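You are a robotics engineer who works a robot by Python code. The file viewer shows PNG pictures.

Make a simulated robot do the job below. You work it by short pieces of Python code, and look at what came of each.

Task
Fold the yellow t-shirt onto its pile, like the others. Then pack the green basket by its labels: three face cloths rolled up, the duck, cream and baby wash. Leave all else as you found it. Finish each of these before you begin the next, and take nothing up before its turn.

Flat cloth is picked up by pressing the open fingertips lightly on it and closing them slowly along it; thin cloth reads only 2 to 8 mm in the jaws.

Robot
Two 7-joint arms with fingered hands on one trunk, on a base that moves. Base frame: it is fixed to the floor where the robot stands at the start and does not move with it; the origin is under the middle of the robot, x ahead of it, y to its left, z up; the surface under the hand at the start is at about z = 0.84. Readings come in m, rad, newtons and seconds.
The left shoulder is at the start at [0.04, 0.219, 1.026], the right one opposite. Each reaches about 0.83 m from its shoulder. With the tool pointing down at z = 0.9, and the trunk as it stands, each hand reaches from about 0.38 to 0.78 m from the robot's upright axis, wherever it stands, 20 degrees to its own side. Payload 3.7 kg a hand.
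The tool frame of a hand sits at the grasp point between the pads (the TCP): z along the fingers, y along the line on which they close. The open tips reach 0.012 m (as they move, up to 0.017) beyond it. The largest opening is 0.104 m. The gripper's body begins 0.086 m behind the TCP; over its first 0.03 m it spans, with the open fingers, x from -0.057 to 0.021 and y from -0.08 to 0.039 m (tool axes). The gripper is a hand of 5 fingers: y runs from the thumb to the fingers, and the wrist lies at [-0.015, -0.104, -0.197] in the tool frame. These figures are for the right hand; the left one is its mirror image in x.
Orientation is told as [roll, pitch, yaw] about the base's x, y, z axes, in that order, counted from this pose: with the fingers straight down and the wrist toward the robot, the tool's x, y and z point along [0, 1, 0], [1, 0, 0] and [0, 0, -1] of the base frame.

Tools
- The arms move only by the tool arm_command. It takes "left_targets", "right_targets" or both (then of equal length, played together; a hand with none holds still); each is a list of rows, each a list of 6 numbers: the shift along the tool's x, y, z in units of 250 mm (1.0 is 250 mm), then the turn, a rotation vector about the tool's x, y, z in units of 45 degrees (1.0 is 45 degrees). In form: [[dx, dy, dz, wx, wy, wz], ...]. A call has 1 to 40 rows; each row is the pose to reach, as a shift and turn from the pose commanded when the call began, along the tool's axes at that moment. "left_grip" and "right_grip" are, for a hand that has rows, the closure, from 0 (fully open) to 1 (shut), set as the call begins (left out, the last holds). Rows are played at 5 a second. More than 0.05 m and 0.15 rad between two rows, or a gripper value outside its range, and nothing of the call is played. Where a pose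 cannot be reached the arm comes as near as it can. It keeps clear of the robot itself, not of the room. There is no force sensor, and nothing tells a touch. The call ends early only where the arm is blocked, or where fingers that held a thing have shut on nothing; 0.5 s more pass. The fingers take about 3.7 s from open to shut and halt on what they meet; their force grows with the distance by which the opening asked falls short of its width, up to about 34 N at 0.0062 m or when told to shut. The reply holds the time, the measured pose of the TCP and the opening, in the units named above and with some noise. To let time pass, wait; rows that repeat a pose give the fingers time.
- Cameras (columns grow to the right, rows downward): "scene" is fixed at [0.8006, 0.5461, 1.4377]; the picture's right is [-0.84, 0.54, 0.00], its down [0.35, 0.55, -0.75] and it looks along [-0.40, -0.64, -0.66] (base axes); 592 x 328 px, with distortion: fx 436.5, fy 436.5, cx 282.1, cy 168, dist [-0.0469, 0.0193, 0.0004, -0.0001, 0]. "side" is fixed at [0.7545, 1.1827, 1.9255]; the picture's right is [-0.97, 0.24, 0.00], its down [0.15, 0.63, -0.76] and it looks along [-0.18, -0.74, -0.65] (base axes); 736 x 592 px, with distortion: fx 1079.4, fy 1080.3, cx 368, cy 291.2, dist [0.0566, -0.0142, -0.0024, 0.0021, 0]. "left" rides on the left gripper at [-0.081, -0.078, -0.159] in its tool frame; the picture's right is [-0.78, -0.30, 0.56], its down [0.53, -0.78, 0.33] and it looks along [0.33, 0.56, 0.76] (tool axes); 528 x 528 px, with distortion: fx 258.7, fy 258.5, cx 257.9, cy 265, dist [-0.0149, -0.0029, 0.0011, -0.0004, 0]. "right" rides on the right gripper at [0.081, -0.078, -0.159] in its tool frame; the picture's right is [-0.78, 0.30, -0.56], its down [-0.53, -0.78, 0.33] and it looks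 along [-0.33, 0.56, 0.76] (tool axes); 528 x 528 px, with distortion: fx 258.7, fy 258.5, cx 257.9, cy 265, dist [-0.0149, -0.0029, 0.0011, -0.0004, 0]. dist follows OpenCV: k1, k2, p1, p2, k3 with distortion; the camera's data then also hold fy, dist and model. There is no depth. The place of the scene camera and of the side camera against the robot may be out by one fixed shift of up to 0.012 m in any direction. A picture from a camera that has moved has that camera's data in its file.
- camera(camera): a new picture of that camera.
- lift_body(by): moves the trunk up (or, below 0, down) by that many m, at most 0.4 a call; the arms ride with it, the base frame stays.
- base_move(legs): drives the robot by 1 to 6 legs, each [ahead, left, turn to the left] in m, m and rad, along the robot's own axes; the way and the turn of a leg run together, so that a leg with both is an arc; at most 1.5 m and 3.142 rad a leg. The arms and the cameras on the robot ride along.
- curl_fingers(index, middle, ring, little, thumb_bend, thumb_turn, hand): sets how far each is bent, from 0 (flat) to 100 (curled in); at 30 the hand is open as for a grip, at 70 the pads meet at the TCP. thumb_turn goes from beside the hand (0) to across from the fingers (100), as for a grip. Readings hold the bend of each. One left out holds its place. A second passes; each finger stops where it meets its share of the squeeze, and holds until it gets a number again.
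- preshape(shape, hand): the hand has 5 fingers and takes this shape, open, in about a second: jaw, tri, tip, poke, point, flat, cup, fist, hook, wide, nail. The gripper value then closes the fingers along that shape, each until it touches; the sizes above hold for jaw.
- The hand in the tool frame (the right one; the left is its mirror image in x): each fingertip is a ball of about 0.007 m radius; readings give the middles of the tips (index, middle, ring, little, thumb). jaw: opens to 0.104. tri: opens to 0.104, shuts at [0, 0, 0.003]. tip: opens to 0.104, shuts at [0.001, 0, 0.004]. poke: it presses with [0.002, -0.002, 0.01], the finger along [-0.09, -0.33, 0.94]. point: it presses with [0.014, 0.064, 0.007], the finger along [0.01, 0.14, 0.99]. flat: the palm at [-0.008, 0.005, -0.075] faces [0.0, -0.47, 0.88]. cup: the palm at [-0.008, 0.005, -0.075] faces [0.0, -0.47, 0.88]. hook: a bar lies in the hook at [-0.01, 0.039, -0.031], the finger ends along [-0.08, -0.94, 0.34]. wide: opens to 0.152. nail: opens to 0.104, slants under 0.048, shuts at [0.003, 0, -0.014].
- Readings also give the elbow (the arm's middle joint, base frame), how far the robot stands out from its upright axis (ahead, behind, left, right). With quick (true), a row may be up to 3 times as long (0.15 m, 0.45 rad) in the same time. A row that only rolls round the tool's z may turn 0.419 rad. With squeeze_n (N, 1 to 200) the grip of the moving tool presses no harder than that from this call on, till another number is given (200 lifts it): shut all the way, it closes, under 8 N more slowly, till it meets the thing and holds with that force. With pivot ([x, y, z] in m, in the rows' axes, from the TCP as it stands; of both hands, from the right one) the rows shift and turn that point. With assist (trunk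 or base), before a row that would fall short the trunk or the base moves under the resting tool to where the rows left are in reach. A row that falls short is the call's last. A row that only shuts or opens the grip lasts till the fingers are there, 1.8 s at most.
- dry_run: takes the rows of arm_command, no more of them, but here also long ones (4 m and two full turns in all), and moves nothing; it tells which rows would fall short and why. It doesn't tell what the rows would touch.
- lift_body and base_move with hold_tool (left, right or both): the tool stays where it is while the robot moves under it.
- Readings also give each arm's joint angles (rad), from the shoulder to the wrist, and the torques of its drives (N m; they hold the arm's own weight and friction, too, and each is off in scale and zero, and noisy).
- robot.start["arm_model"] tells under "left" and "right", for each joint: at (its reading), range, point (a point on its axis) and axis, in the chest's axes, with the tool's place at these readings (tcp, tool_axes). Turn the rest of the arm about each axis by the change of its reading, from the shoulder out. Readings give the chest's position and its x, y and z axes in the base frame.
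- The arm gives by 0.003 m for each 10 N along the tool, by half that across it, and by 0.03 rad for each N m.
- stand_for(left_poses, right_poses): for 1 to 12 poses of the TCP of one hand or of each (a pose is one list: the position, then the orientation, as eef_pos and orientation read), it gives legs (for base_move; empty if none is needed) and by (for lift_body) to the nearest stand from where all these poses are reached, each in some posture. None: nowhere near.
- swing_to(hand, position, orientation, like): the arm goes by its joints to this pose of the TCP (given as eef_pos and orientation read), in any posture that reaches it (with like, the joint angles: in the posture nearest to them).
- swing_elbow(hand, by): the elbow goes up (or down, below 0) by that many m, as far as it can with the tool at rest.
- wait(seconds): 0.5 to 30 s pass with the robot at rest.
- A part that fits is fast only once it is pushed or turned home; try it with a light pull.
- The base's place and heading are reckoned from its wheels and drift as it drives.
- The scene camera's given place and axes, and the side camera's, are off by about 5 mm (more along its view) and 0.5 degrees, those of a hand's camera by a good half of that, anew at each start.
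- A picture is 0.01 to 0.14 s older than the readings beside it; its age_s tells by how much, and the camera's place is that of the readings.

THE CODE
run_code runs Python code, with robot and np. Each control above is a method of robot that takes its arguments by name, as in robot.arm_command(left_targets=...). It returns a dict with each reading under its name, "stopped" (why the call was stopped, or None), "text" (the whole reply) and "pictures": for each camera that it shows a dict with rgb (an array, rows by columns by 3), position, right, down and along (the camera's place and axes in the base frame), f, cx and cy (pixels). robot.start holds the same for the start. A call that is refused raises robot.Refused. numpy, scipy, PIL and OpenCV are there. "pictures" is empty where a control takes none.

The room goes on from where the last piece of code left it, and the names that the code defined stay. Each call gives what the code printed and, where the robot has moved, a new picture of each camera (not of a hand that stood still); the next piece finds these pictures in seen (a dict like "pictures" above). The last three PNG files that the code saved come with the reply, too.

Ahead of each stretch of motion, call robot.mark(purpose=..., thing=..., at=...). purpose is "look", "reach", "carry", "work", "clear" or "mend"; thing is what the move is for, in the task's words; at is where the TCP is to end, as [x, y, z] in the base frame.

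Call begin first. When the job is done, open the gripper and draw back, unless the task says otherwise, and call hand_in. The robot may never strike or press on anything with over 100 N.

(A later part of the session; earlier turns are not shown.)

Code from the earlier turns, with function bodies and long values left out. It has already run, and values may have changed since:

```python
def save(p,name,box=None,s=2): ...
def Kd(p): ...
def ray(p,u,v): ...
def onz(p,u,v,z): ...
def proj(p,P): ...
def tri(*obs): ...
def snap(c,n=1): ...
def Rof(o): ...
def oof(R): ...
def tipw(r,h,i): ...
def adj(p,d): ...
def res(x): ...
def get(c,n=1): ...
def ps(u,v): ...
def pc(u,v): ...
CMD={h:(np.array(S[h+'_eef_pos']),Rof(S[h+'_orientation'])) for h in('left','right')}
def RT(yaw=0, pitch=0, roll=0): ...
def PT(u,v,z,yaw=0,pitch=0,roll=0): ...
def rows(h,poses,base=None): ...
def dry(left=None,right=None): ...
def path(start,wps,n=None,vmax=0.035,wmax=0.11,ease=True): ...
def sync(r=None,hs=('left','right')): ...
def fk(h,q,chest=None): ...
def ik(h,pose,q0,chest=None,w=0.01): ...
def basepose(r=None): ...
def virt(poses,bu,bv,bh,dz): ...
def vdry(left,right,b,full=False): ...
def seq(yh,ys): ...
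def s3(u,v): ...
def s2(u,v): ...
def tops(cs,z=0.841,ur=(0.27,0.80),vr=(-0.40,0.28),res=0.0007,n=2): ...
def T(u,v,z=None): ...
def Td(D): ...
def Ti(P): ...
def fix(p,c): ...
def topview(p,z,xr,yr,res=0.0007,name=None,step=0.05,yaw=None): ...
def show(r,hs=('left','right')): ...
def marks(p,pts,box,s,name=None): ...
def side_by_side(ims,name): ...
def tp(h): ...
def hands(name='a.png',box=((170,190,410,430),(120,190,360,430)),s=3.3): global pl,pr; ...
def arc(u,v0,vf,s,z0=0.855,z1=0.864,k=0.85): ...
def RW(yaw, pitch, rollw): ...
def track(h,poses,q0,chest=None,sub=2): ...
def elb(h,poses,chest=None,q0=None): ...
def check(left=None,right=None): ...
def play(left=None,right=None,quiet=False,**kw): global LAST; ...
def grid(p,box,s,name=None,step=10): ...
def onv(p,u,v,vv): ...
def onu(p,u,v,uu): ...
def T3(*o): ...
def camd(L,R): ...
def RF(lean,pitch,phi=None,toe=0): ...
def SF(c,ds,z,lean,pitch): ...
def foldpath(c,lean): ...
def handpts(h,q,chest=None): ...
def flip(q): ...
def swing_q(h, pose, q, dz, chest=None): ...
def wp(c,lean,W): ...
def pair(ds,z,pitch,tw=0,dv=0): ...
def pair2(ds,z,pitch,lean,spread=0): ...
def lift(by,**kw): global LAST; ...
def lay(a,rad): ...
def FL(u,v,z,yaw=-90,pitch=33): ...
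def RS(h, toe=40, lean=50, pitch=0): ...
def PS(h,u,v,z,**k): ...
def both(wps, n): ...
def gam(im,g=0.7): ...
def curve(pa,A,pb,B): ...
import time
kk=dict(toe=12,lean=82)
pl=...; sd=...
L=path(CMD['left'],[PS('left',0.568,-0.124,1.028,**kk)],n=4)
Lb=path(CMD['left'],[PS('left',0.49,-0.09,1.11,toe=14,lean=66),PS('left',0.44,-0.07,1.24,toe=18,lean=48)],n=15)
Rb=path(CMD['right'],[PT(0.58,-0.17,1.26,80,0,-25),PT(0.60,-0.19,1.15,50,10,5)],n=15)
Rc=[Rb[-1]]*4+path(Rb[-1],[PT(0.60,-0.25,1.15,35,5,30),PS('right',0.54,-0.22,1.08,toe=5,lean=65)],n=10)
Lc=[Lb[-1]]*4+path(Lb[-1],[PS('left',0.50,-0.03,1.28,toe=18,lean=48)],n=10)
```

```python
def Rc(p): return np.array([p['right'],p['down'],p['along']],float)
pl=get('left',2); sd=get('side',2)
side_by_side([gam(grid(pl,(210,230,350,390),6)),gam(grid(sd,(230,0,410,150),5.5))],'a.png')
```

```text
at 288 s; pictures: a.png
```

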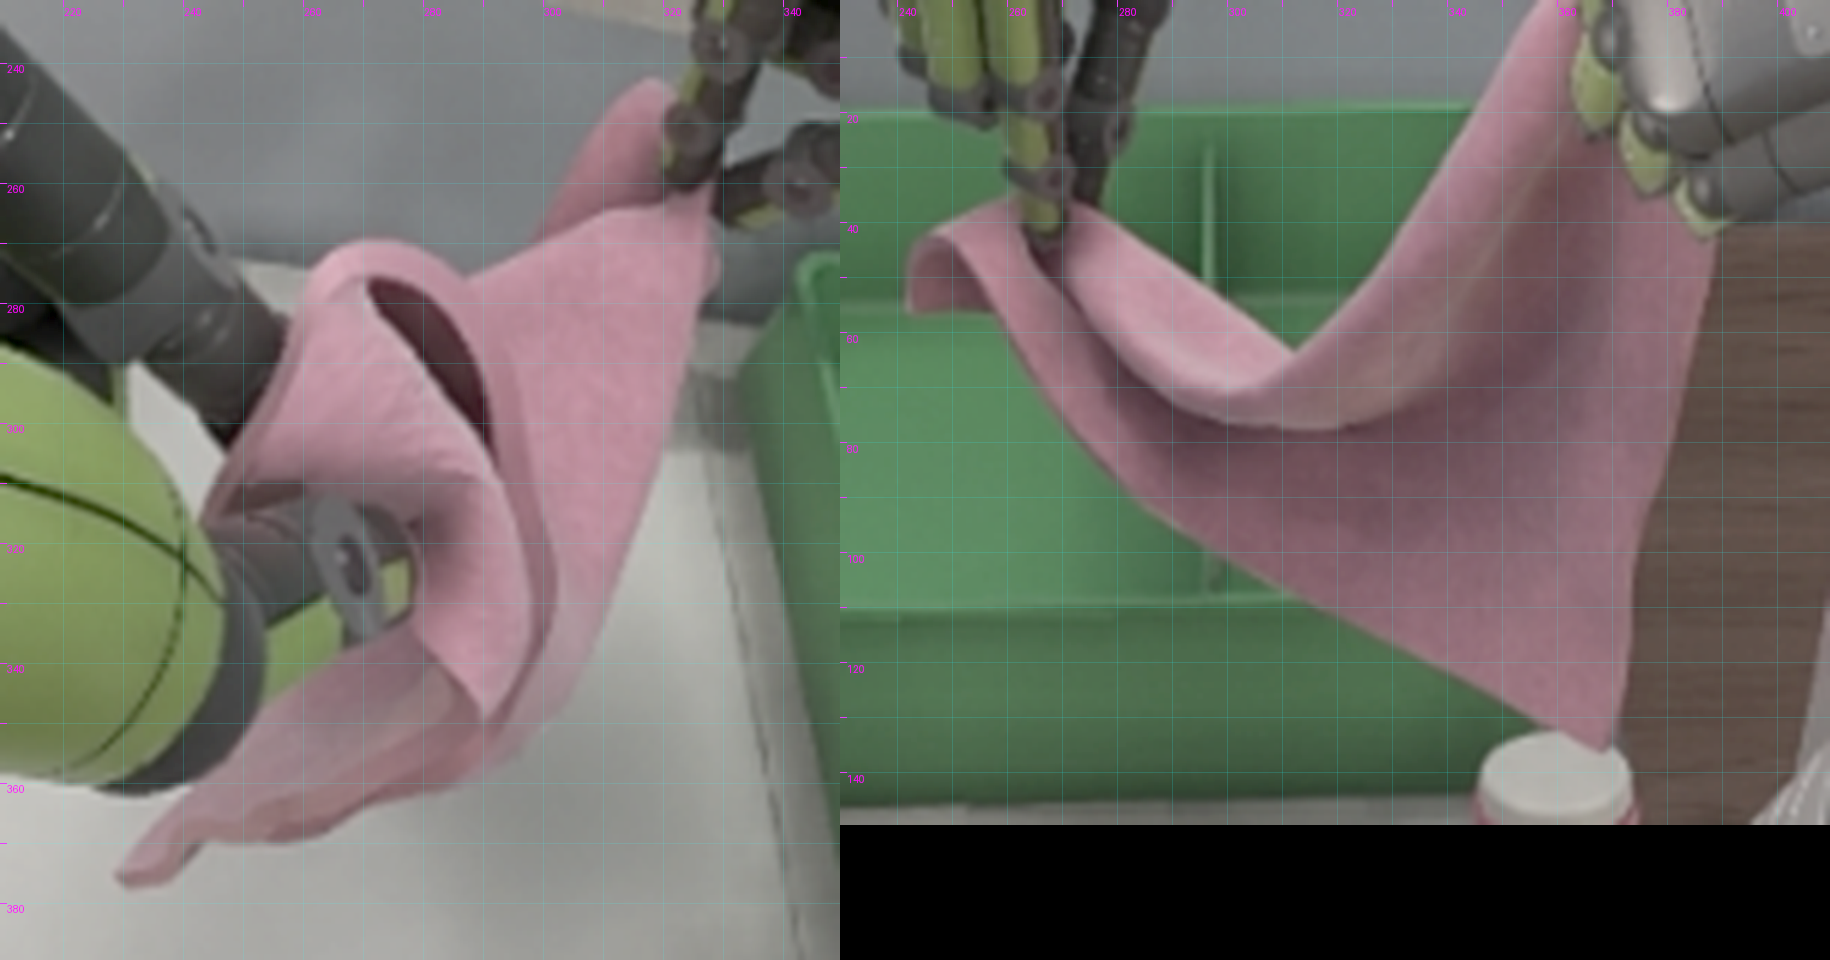

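```python
robot.mark(purpose='mend',thing='pink face cloth',at=list(T(0.54,-0.22,1.08)))
R=[CMD['right']]*4+path(CMD['right'],[PT(0.60,-0.25,1.15,35,5,30),PS('right',0.54,-0.23,1.08,toe=5,lean=65)],n=14)
L=[CMD['left']]*4+path(CMD['left'],[PS('left',0.51,-0.03,1.28,toe=18,lean=42,pitch=-15)],n=14)
if check(L,R):
    r=play(L,R,right_grip=0.55)
    time.sleep(3.3)
    pl=get('left',1); pr=get('right',1); sd=get('side',1); sc=get('scene',1)
    side_by_side([gam(grid(pl,(180,230,380,460),4)),gam(grid(pr,(0,100,300,450),2.7))],'a.png')
    side_by_side([gam(grid(sd,(250,0,400,190),5)),gam(grid(sc,(155,0,285,115),7))],'b.png')
```

```text
left elbow lowest [0.3895 0.29   1.2287] last [0.3841 0.2904 1.2522] v range 0.29 0.2974 wrist last [0.4067 0.0738 1.449 ] maxerr 0.0000 q [ 1.81  0.54 -0.93  1.67  1.33 -1.82  1.88]
right elbow lowest [ 0.2696 -0.3644  1.238 ] last [ 0.2806 -0.1446  1.2794] v range -0.3769 -0.1446 wrist last [ 0.5546 -0.0982  1.3737] maxerr 0.2878 q [ 1.93 -0.4  -1.28  0.03  2.37 -2.01 -1.96]
right hand would fall short: row 9 (row 9: joint 4 at its end (1 is at the shoulder); short by 0.004 m and 0.052 rad; another posture of the arm reaches the last pose; with assist the robot looks for a place from which the rows are in reach)
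at 288 s; pictures: scene, side
```

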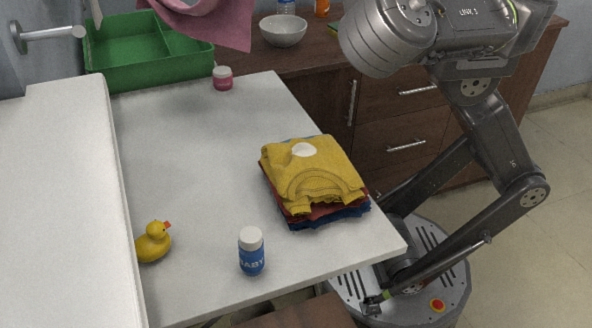

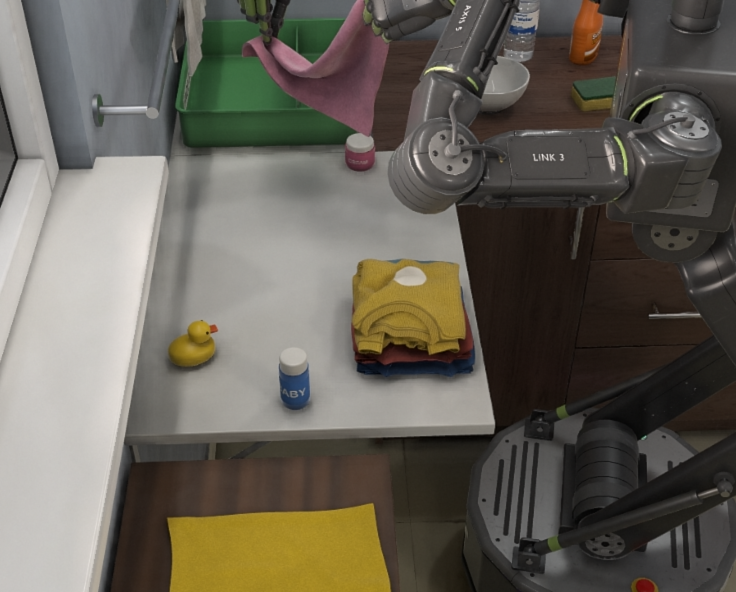

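```python
R=[CMD['right']]*4+path(CMD['right'],[PT(0.565,-0.245,1.16,22,12,22),PS('right',0.52,-0.23,1.08,toe=10,lean=62)],n=14)
if check(L,R):
    r=play(L,R,right_grip=0.55)
    time.sleep(3.3)
    pl=get('left',1); pr=get('right',1); sd=get('side',1); sc=get('scene',1)
    side_by_side([gam(grid(pl,(180,230,380,460),4)),gam(grid(pr,(0,100,300,450),2.7))],'a.png')
    side_by_side([gam(grid(sd,(250,0,400,190),5)),gam(grid(sc,(155,0,285,115),7))],'b.png')
```

```text
left elbow lowest [0.3895 0.29   1.2287] last [0.3841 0.2904 1.2522] v range 0.29 0.2974 wrist last [0.4067 0.0738 1.449 ] maxerr 0.0000 q [ 1.81  0.54 -0.93  1.67  1.33 -1.82  1.88]
right elbow lowest [ 0.1204 -0.5148  1.1747] last [ 0.1204 -0.5148  1.1747] v range -0.5148 -0.3769 wrist last [ 0.3856 -0.3902  1.1594] maxerr 0.0000 q [ 1.59  0.99 -1.64  1.73  2.05 -0.38  0.75]
every row is in reach
left T [ 0.5099 -0.0303  1.2803] err [-0.0001 -0.0003  0.0003] ang [0.2 0.1 0.1] w 0.0 elbow [0.3788 0.2965 1.261 ] 
   q [1.85, 0.56, -0.984, 1.669, 1.361, -1.792, 1.89] tau [8.53, -0.09, 6.33, -1.1, -0.65, 0.53, -0.29] 
   idx [-0.0008, 0.0058, 0.0034] [ 0.5156 -0.0312  1.2767] th [0.0002, -0.0077, 0.0025] [ 0.5028 -0.0342  1.2802] [69.0, 100.0, 100.0, 100.0, 70.0, 100.0]
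right T [ 0.5195 -0.2296  1.081 ] err [-0.0005  0.0004  0.001 ] ang [-0.1 -0.3 -0.1] w 0.0474 elbow [ 0.1169 -0.5141  1.175 ] 
   q [1.583, 1.002, -1.627, 1.737, 2.025, -0.375, 0.763] tau [13.26, -0.05, 6.68, -0.39, 0.11, 1.12, 0.09] 
   idx [-0.0002, 0.0304, 0.0044] [ 0.5501 -0.2312  1.0789] th [0.0001, -0.0324, 0.0027] [ 0.488  -0.2215  1.0797] [52.0, 93.0, 95.0, 96.0, 52.0, 100.0]
at 299 s; pictures: scene, right, left, side, a.png, b.png
```

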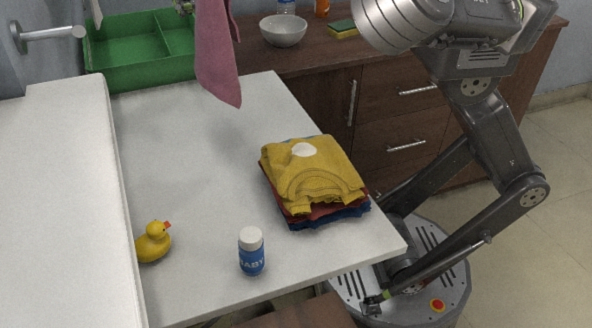

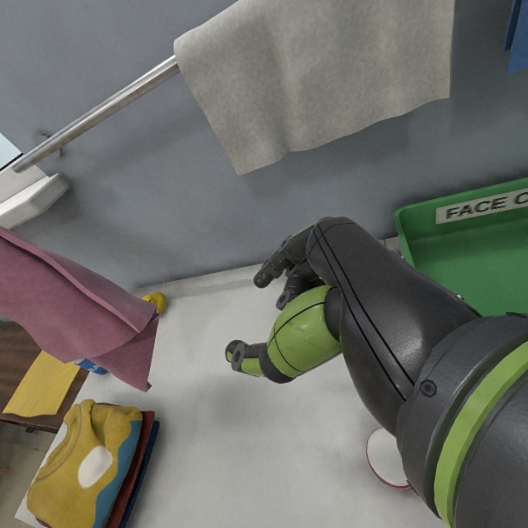

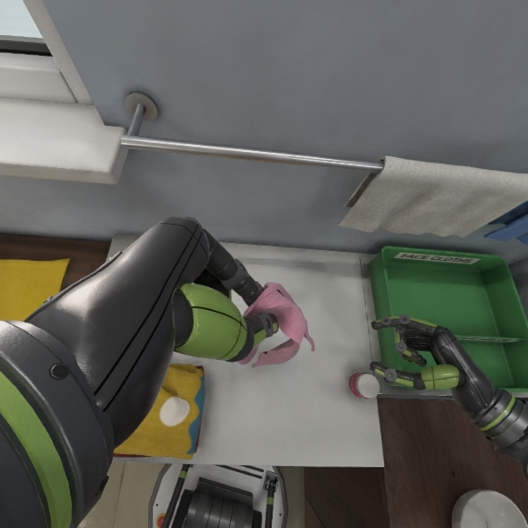

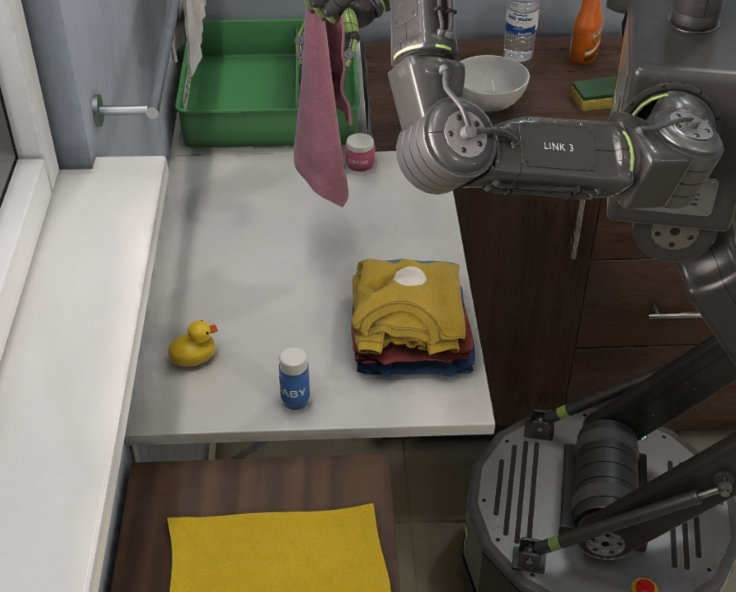

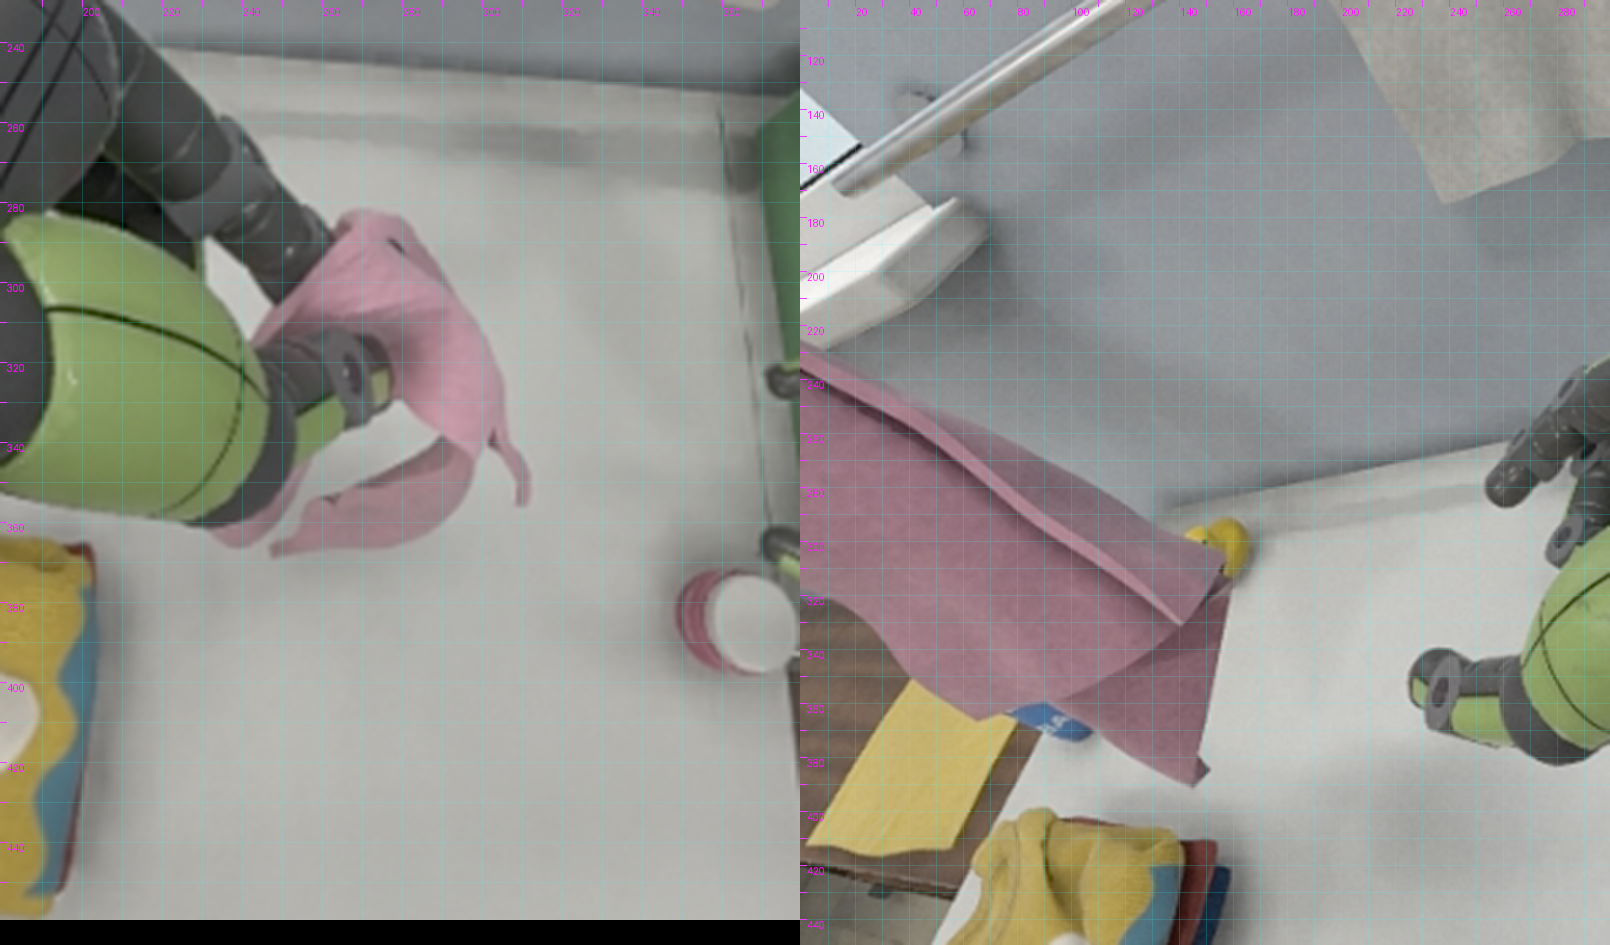

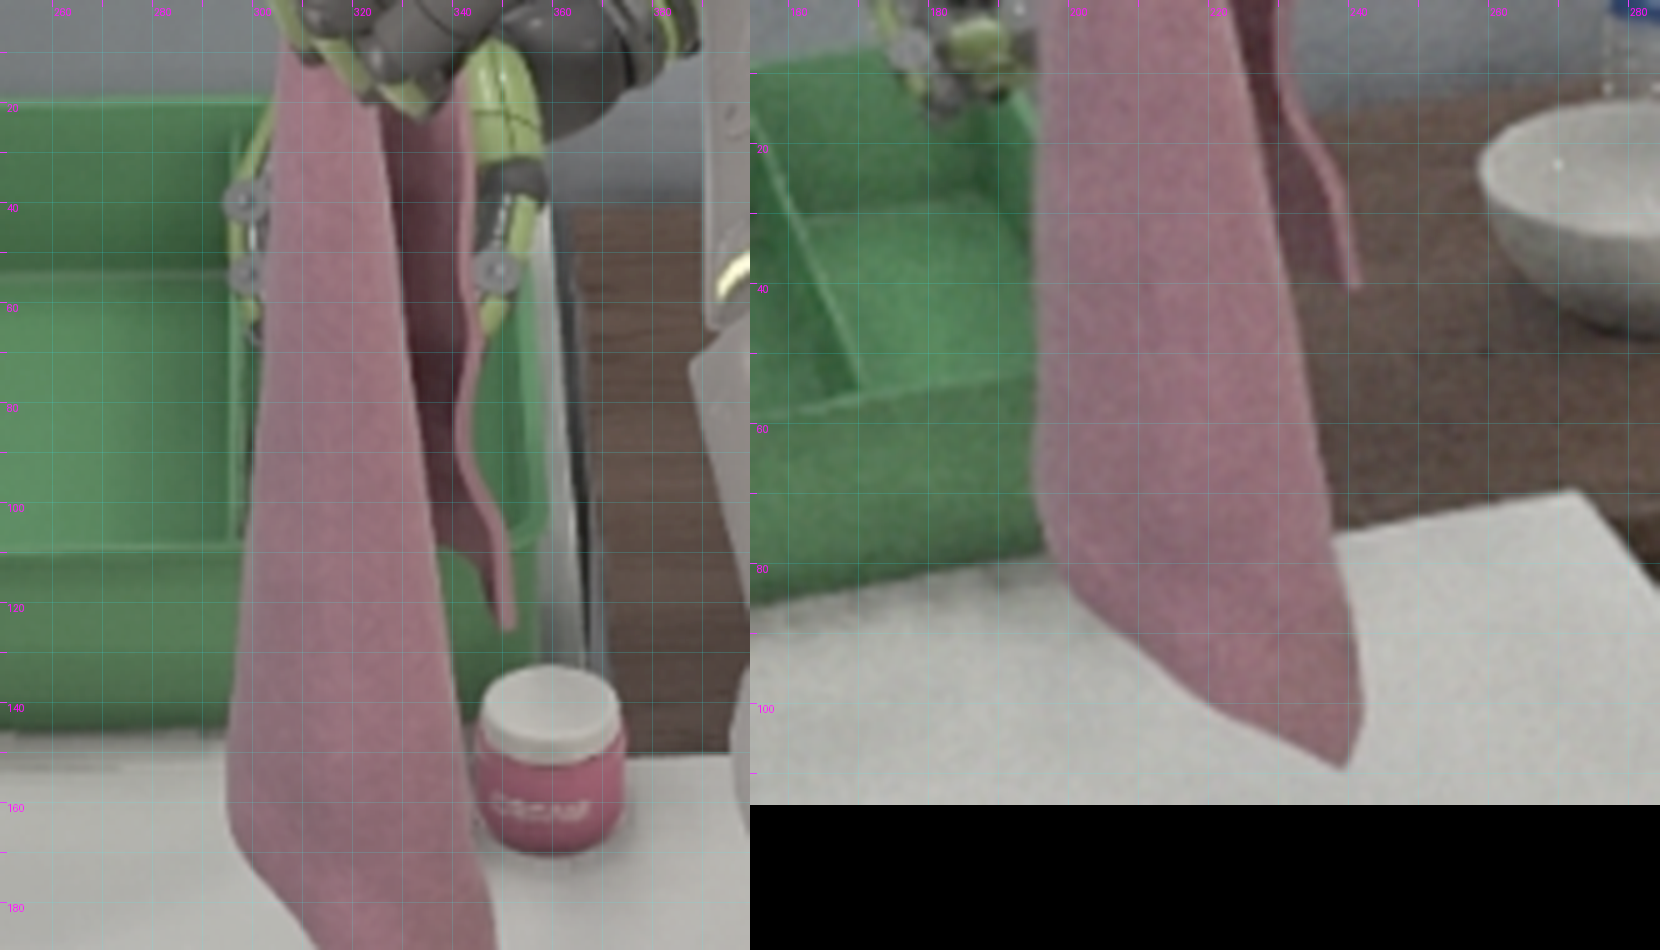

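```python
print('D',T3((sd,351.5,125),(sc,241,40.5),(pl,248,367),(pr,66,366)))
print('B',T3((pl,310,355),(pr,141,331)))
print('A',T3((sd,342,207),(sc,239,109),(pr,146,390)))
for x in curve(pr,[(50,358),(35,345),(20,328),(0,319)],sd,[(351.5,125),(349,103),(342,90),(344,65),(342,45),(344,30),(342,10)]): print('DC',x)
for x in curve(pr,[(80,363),(100,356),(120,347),(135,338)],pl,[(248,367),(265,366),(285,364),(295,356),(299,342),(300,330)]): print('DA',x)
for lt in ((0.56,-0.06,1.27,70,35,-10),(0.56,-0.06,1.27,60,35,-10),(0.56,-0.08,1.27,80,30,0)):
    L=path(CMD['left'],[PS('left',*lt[:3],toe=lt[3],lean=lt[4],pitch=lt[5])],n=12)
    R=path(CMD['right'],[PS('right',0.47,-0.15,1.07,toe=45,lean=60),PS('right',0.53,-0.10,1.07,toe=55,lean=60)],n=12)
    print(lt,camd(L,R).min()); check(L,R)
```

```text
D (array([ 0.4784, -0.0347,  1.0853]), [0.0015, 0.0027, 0.003, 0.0029])
B (array([ 0.5018, -0.1223,  1.085 ]), [0.0056, 0.0056])
A (array([ 0.4956, -0.0112,  0.9568]), [0.0003, 0.0011, 0.0014])
DC (array([ 0.4806, -0.0294,  1.0968]), [0.0, 0.0])
DC (array([ 0.483 , -0.0396,  1.1186]), [0.0, 0.0])
DC (array([ 0.4902, -0.0376,  1.136 ]), [0.0001, 0.0001])
DC (array([ 0.4929, -0.0254,  1.1489]), [0.0, 0.0])
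DA (array([ 0.4799, -0.0608,  1.0854]), [0.0, 0.0])
DA (array([ 0.4853, -0.0868,  1.0866]), [0.0, 0.0])
DA (array([ 0.4956, -0.0996,  1.0812]), [0.0, 0.0])
DA (array([ 0.507 , -0.1047,  1.0746]), [0.0, 0.0])
(0.56, -0.06, 1.27, 70, 35, -10) 0.27
left elbow lowest [0.3802 0.2891 1.2655] last [0.3391 0.1485 1.362 ] v range 0.1485 0.2891 wrist last [ 0.4354 -0.1153  1.4473] maxerr 0.0018 q [ 2.21  0.07 -1.66  1.08  1.42 -2.01  2.4 ]
right elbow lowest [ 0.254  -0.4013  1.1442] last [ 0.254  -0.4013  1.1442] v range -0.522 -0.4013 wrist last [ 0.324  -0.1166  1.1556] maxerr 0.0000 q [ 1.47  0.43 -1.53  2.05  0.33 -1.53  2.74]
every row is in reach
(0.56, -0.06, 1.27, 60, 35, -10) 0.27
left elbow lowest [0.3802 0.29   1.2645] last [0.3581 0.1758 1.3402] v range 0.1758 0.29 wrist last [ 0.4282 -0.0878  1.4485] maxerr 0.0013 q [ 2.12  0.17 -1.47  1.21  1.28 -2.01  2.3 ]
right elbow lowest [ 0.254  -0.4013  1.1442] last [ 0.254  -0.4013  1.1442] v range -0.522 -0.4013 wrist last [ 0.324  -0.1166  1.1556] maxerr 0.0000 q [ 1.47  0.43 -1.53  2.05  0.33 -1.53  2.74]
every row is in reach
(0.56, -0.08, 1.27, 80, 30, 0) 0.27
left elbow lowest [0.3803 0.2877 1.2664] last [0.3178 0.0989 1.3682] v range 0.0989 0.2877 wrist last [ 0.432  -0.1635  1.4333] maxerr 0.0030 q [ 2.25 -0.1  -1.83  0.92  1.49 -2.01  2.52]
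right elbow lowest [ 0.254  -0.4013  1.1442] last [ 0.254  -0.4013  1.1442] v range -0.522 -0.4013 wrist last [ 0.324  -0.1166  1.1556] maxerr 0.0000 q [ 1.47  0.43 -1.53  2.05  0.33 -1.53  2.74]
every row is in reach
at 301 s; pictures: scene, side
```

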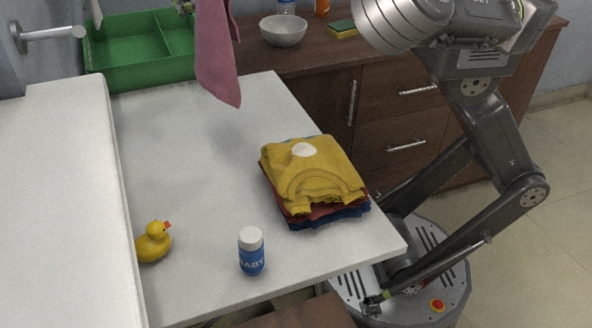

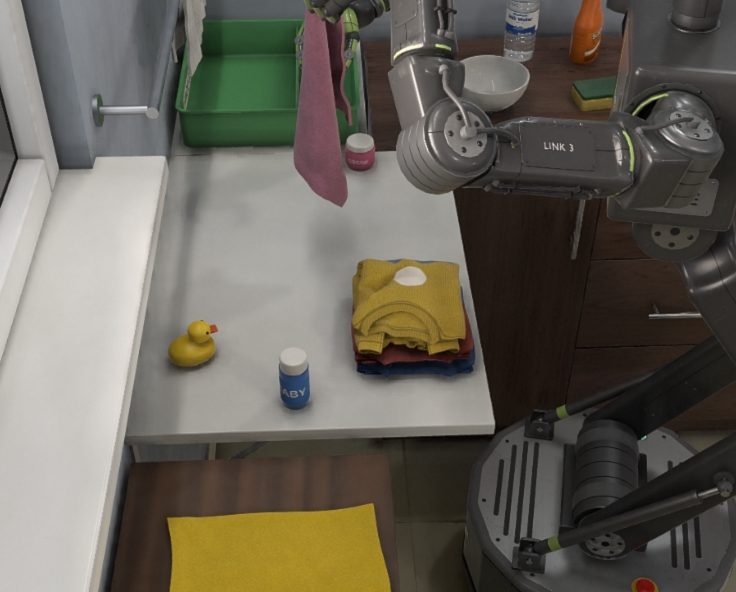

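```python
L=path(CMD['left'],[PS('left',0.55,-0.05,1.40,toe=18,lean=42,pitch=-15)],n=20)
for toe,lean in ((20,140),(20,125),(10,140),(30,135)):
    R=path(CMD['right'],[PS('right',0.52,-0.15,1.12,toe=toe,lean=100),PS('right',0.515,-0.10,1.17,toe=toe,lean=lean),PS('right',0.52,-0.071,1.222,toe=toe,lean=lean)],n=20)
    print(toe,lean,camd(L,R).min()); check(L,R)
```

```text
20 140 0.4
left elbow lowest [0.3796 0.2939 1.2627] last [0.356  0.22   1.3447] v range 0.22 0.2939 wrist last [0.4467 0.0538 1.569 ] maxerr 0.0001 q [ 2.12  0.3  -1.01  1.01  1.33 -1.82  1.56]
right elbow lowest [ 0.201  -0.409   1.0216] last [ 0.2251 -0.39    1.0355] v range -0.5152 -0.39 wrist last [ 0.3823 -0.1436  1.0613] maxerr 0.0000 q [ 1.08  0.41 -1.33  1.78  1.9   0.84  1.14]
every row is in reach
20 125 0.4
left elbow lowest [0.3796 0.2939 1.2627] last [0.356  0.22   1.3447] v range 0.22 0.2939 wrist last [0.4467 0.0538 1.569 ] maxerr 0.0001 q [ 2.12  0.3  -1.01  1.01  1.33 -1.82  1.56]
right elbow lowest [ 0.1872 -0.4383  1.0429] last [ 0.2132 -0.4255  1.0663] v range -0.5153 -0.4255 wrist last [ 0.3695 -0.179   1.0966] maxerr 0.0000 q [ 1.17  0.54 -1.34  1.9   2.19  0.66  0.85]
every row is in reach
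10 140 0.4
left elbow lowest [0.3796 0.2939 1.2627] last [0.356  0.22   1.3447] v range 0.22 0.2939 wrist last [0.4467 0.0538 1.569 ] maxerr 0.0001 q [ 2.12  0.3  -1.01  1.01  1.33 -1.82  1.56]
right elbow lowest [ 0.1312 -0.2595  0.8903] last [ 0.1649 -0.263   0.9101] v range -0.5145 -0.2583 wrist last [ 0.3971 -0.1664  1.0613] maxerr 0.0000 q [ 0.54  0.03 -0.52  1.74  2.47 -0.1   0.13]
every row is in reach
30 135 0.4
left elbow lowest [0.3796 0.2939 1.2627] last [0.356  0.22   1.3447] v range 0.22 0.2939 wrist last [0.4467 0.0538 1.569 ] maxerr 0.0001 q [ 2.12  0.3  -1.01  1.01  1.33 -1.82  1.56]
right elbow lowest [ 0.2465 -0.4086  1.1278] last [ 0.2604 -0.3925  1.1523] v range -0.5157 -0.3925 wrist last [ 0.365  -0.1304  1.072 ] maxerr 0.0000 q [ 1.52  0.39 -1.85  1.85  2.26  1.31  1.08]
every row is in reach
at 301 s; pictures: scene, side
```

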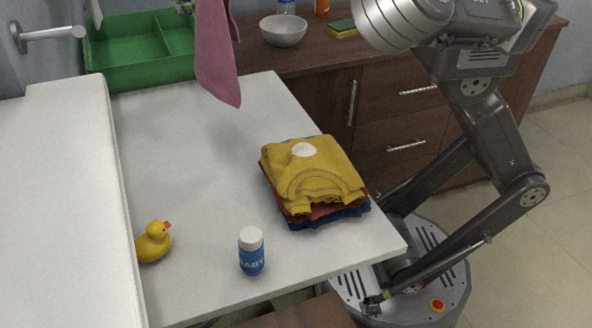

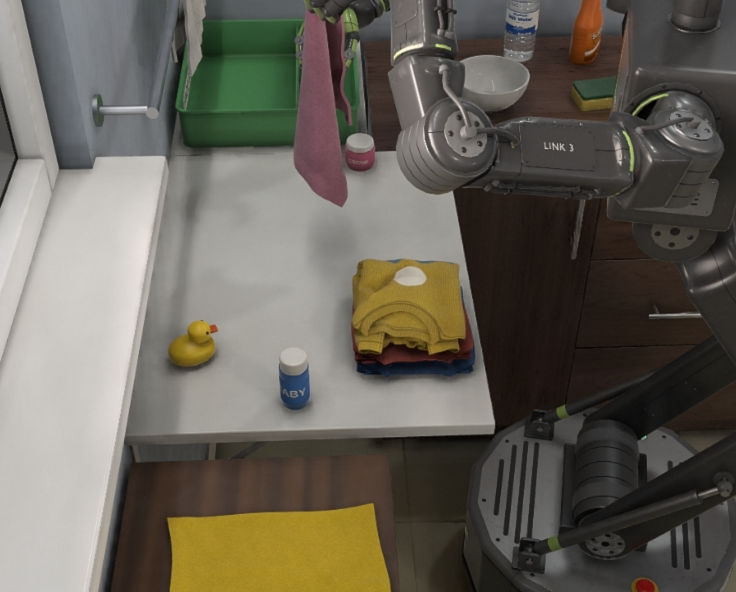

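```python
robot.mark(purpose='mend',thing='pink face cloth',at=list(T(0.495,-0.10,1.16)))
kr=dict(toe=25,lean=135)
L=path(CMD['left'],[PS('left',0.55,-0.05,1.40,toe=18,lean=42,pitch=-15)],n=18)
R=path(CMD['right'],[PS('right',0.50,-0.17,1.11,toe=22,lean=98),PS('right',0.495,-0.10,1.16,**kr)],n=18)
if check(L,R):
    r=play(L,R,right_grip=0.70)
    time.sleep(2.5)
    pl=get('left',1); pr=get('right',1); sd=get('side',1); sc=get('scene',1)
    side_by_side([gam(grid(pl,(180,230,380,430),4.4)),gam(grid(pr,(60,150,360,450),3))],'a.png')
    side_by_side([gam(grid(sd,(250,0,400,150),6)),gam(grid(sc,(155,0,285,85),7))],'b.png')
```

```text
left elbow lowest [0.3795 0.2936 1.263 ] last [0.356  0.22   1.3447] v range 0.22 0.2936 wrist last [0.4467 0.0538 1.569 ] maxerr 0.0001 q [ 2.12  0.3  -1.01  1.01  1.33 -1.82  1.56]
right elbow lowest [ 0.1973 -0.4243  1.0365] last [ 0.1973 -0.4243  1.0365] v range -0.5193 -0.4243 wrist last [ 0.3458 -0.1726  1.01  ] maxerr 0.0000 q [ 1.06  0.55 -1.5   1.87  1.86  0.99  1.11]
every row is in reach
left T [ 0.5499 -0.0492  1.4005] err [-0.0001  0.0008  0.0005] ang [0.1 0.1 0. ] w 0.0 elbow [0.3549 0.2197 1.3448] 
   q [2.122, 0.286, -0.993, 1.007, 1.314, -1.834, 1.564] tau [9.11, 0.49, 4.7, 0.38, -0.35, 0.64, -0.29] 
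   idx [-0.0008, 0.0058, 0.0034] [ 0.5555 -0.0501  1.3969] th [0.0002, -0.0077, 0.0025] [ 0.5427 -0.053   1.4004] [69.0, 100.0, 100.0, 100.0, 70.0, 100.0]
right T [ 0.4941 -0.1002  1.1613] err [-0.0009 -0.0002  0.0013] ang [-0.2 -0.1 -0.3] w 0.0318 elbow [ 0.1922 -0.4234  1.0319] 
   q [1.03, 0.559, -1.463, 1.888, 1.857, 0.965, 1.089] tau [12.75, 1.3, 5.38, 2.89, -0.68, 0.53, 0.04] 
   idx [0.0002, 0.0223, 0.0044] [ 0.5155 -0.107   1.1646] th [-0.0001, -0.0244, 0.0028] [ 0.4729 -0.0879  1.1631] [58.0, 93.0, 95.0, 96.0, 58.0, 100.0]
at 306 s; pictures: scene, right, left, side, a.png, b.png
```

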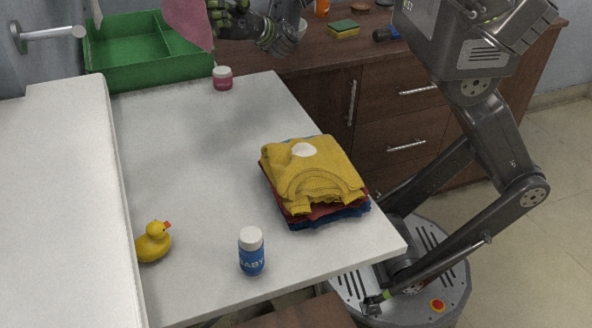

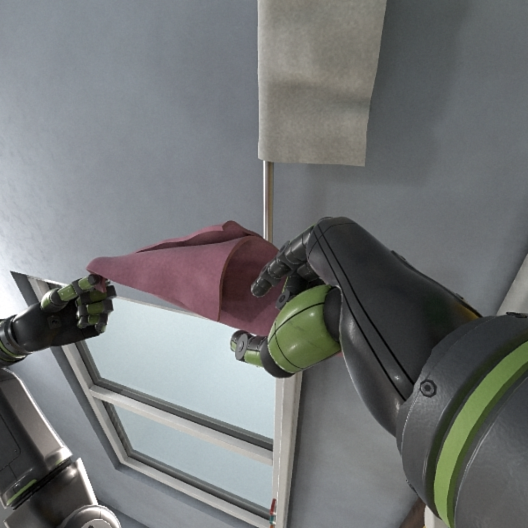

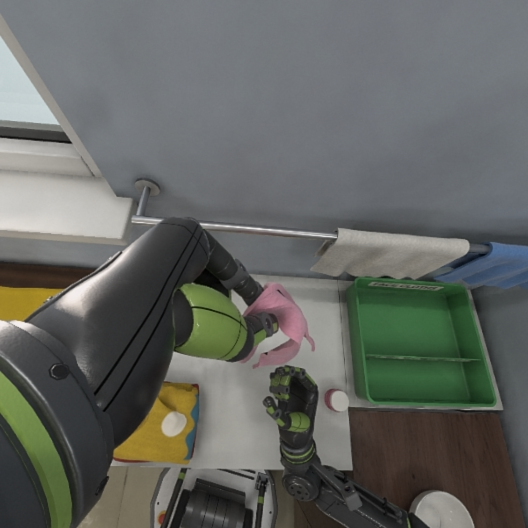

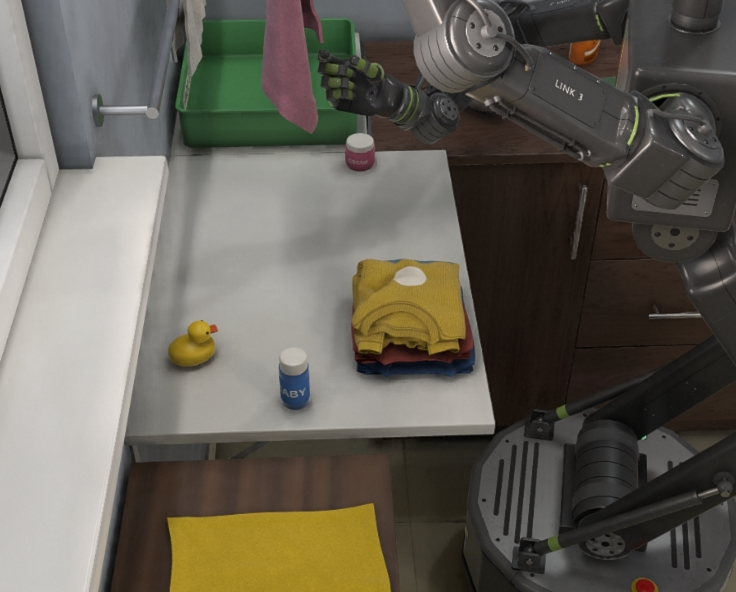

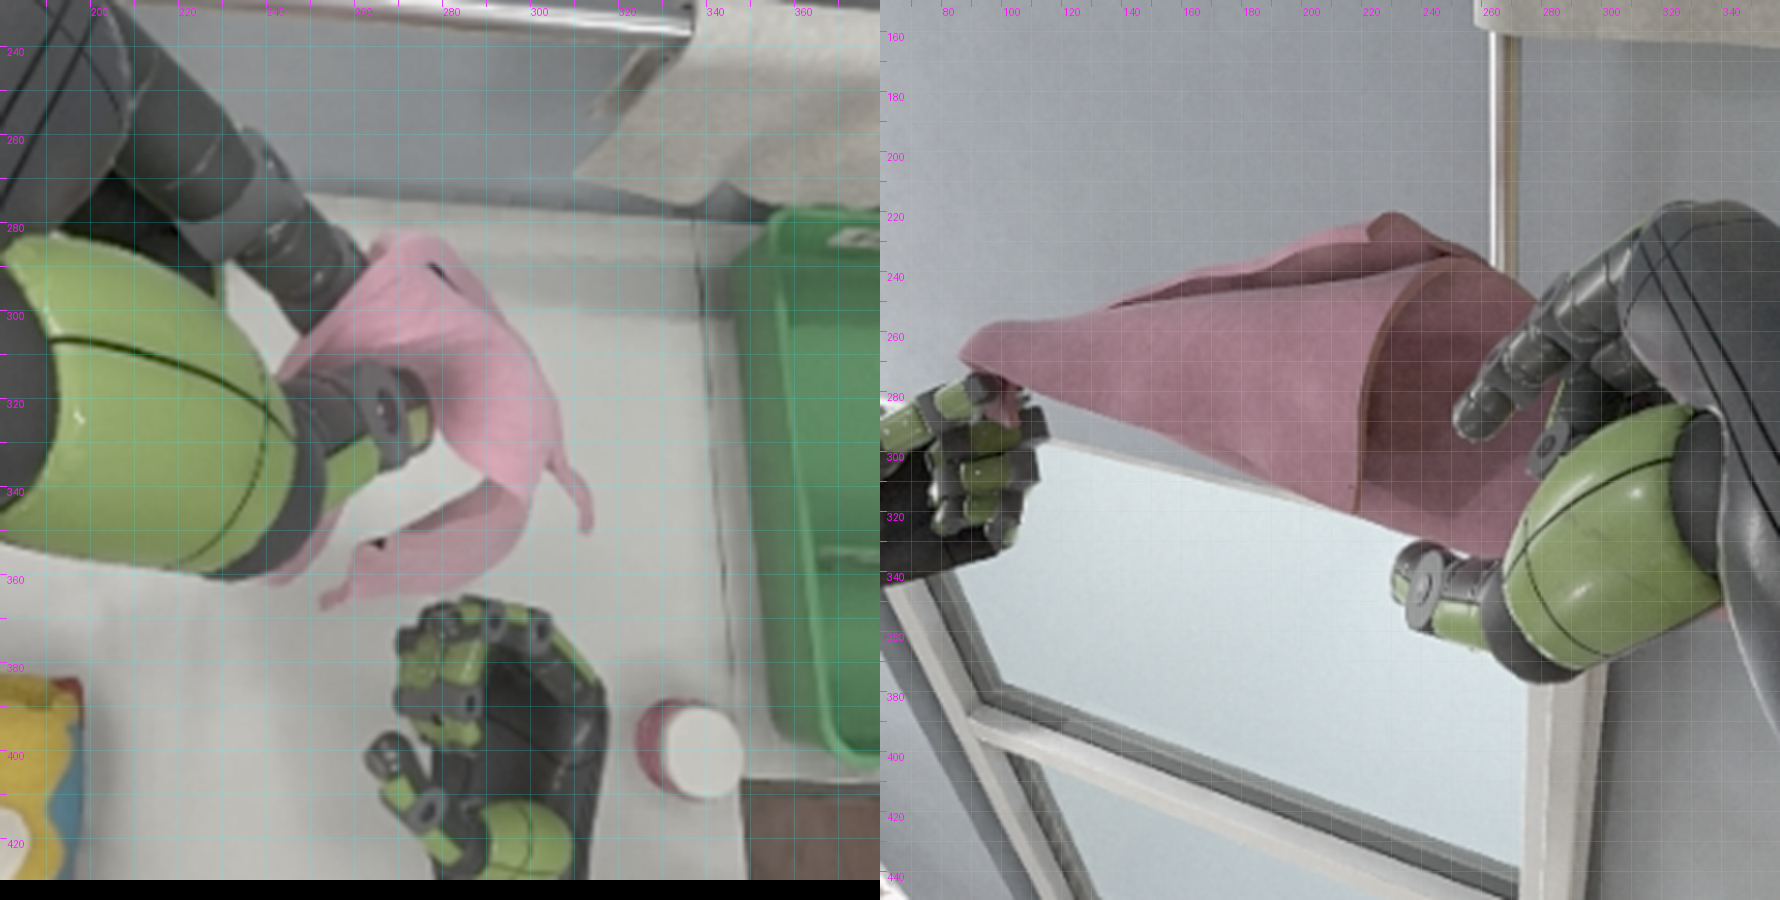

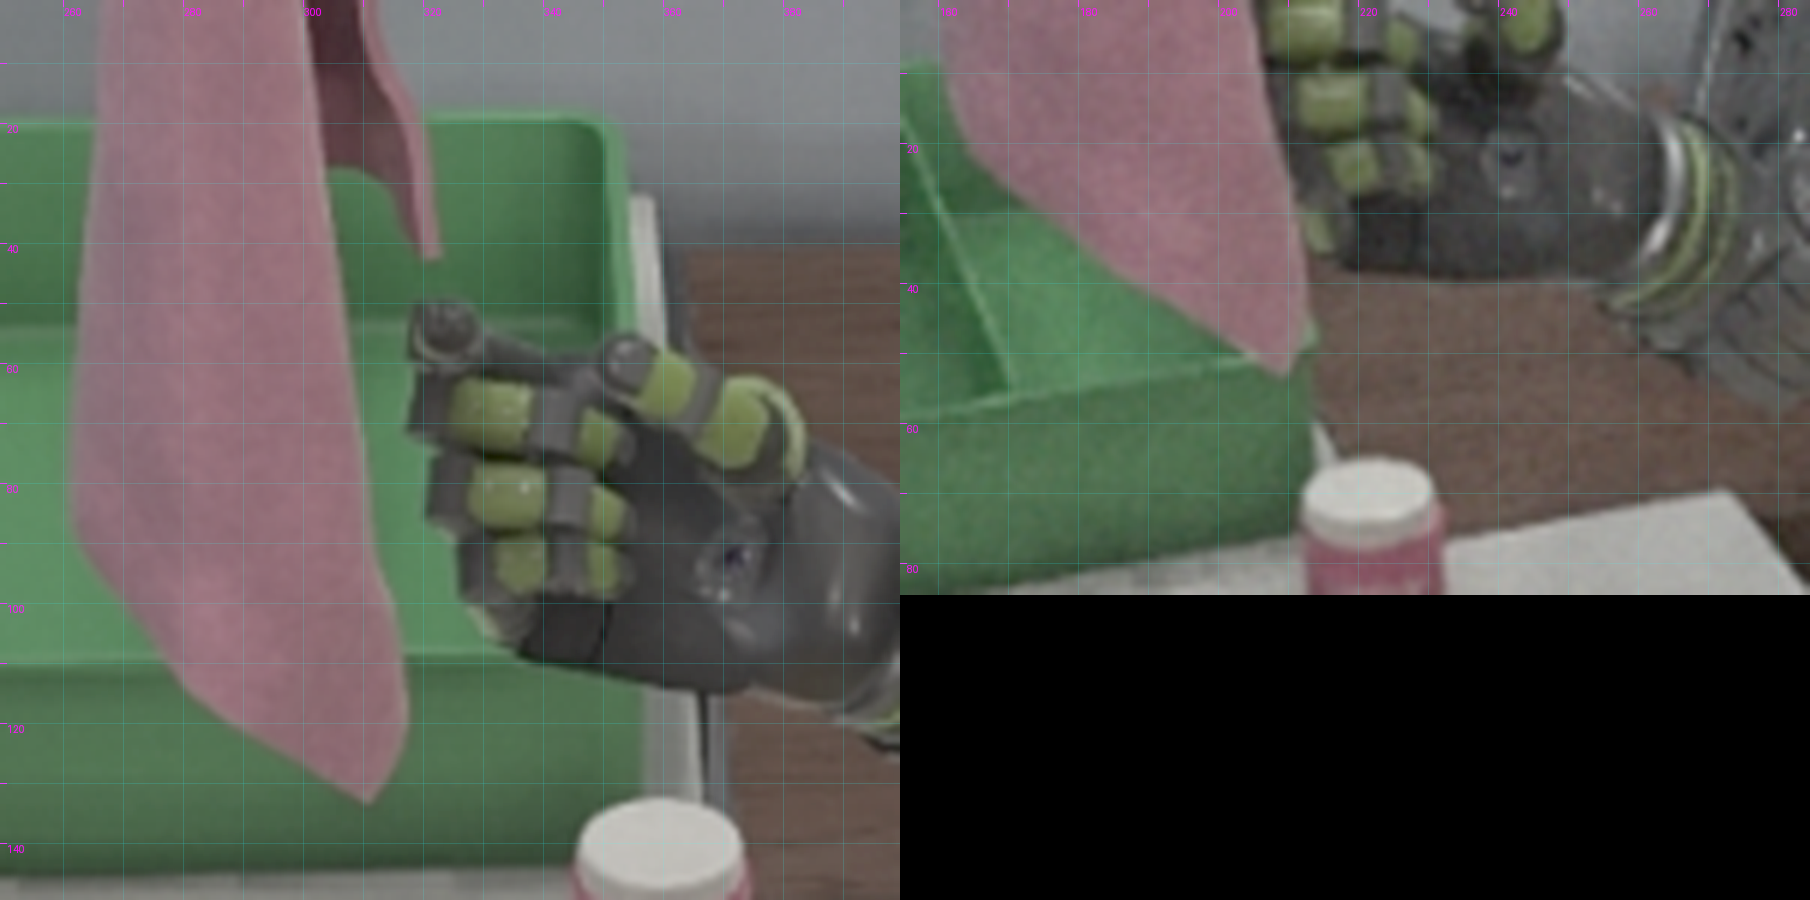

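```python
print('D',T3((sd,322,42.5),(pl,252.5,367.5),(pr,218,320.5)),T3((sd,322,42.5),(pr,218,320.5)))
for x in curve(pr,[(219,305),(220,285),(223,262),(233,243),(247,236)],pl,[(252.5,367.5),(262,365),(275,364),(290,361),(297,354),(300,343),(302,330)]): print('DA',x)
for x in curve(pr,[(200,315),(180,304),(150,292)],sd,[(322,42.5),(320,22),(316,12),(312,0)]): print('DC',x)
print('idx',T3((pr,258,289),(sd,324,54)),'th',T3((pr,239,339),(sd,355,60)))
```

```text
D (array([ 0.5177, -0.0577,  1.2052]), [0.0014, 0.0014, 0.0003]) (array([ 0.5191, -0.0565,  1.206 ]), [0.0004, 0.0004])
DA (array([ 0.5205, -0.0744,  1.2043]), [0.0, 0.0])
DA (array([ 0.5233, -0.0947,  1.203 ]), [0.0001, 0.0001])
DA (array([ 0.5305, -0.1148,  1.202 ]), [0.0001, 0.0001])
DA (array([ 0.5496, -0.1257,  1.2004]), [0.0, 0.0])
DA (array([ 0.5597, -0.1302,  1.1903]), [0.0, 0.0])
DC (array([ 0.5205, -0.0568,  1.2269]), [0.0, 0.0])
DC (array([ 0.5274, -0.0586,  1.2548]), [0.0, 0.0])
DC (array([ 0.5252, -0.0681,  1.2739]), [0.0117, 0.0117])
idx (array([ 0.5171, -0.1024,  1.1638]), [0.0005, 0.0005]) th (array([ 0.4728, -0.0878,  1.1618]), [0.001, 0.001])
at 306 s; pictures: none, as the robot has not moved
```

```python
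robot.mark(purpose='mend',thing='pink face cloth',at=list(T(0.522,-0.078,1.219)))
R=path(CMD['right'],[PS('right',0.521,-0.091,1.181,**kr),PS('right',0.523,-0.078,1.218,**kr)],n=6)
if check(None,R):
    r=play(None,R)
    pl=get('left',1); pr=get('right',1); sd=get('side',1)
    side_by_side([gam(grid(pl,(220,280,340,420),5.5)),gam(grid(pr,(160,220,340,400),4.4)),gam(grid(sd,(280,0,370,90),6))],'a.png')
```

```text
right elbow lowest [ 0.2007 -0.4181  1.033 ] last [ 0.2257 -0.4036  1.0549] v range -0.4181 -0.4036 wrist last [ 0.3738 -0.1506  1.068 ] maxerr 0.0000 q [ 1.14  0.46 -1.4   1.83  2.04  0.9   0.99]
every row is in reach
right T [ 0.5215 -0.0775  1.2192] err [-0.0015  0.0005  0.0012] ang [-0.2 -0.1 -0.3] w 0.0318 elbow [ 0.2238 -0.4033  1.056 ] 
   q [1.141, 0.466, -1.398, 1.85, 2.042, 0.906, 0.974] tau [12.87, 0.77, 5.92, 2.24, -0.82, 0.52, 0.07] 
   idx [0.0002, 0.0223, 0.0044] [ 0.5429 -0.0843  1.2225] th [-0.0001, -0.0244, 0.0028] [ 0.5003 -0.0652  1.221 ] [58.0, 93.0, 95.0, 96.0, 58.0, 100.0]
at 308 s; pictures: scene, right, side, a.png
```

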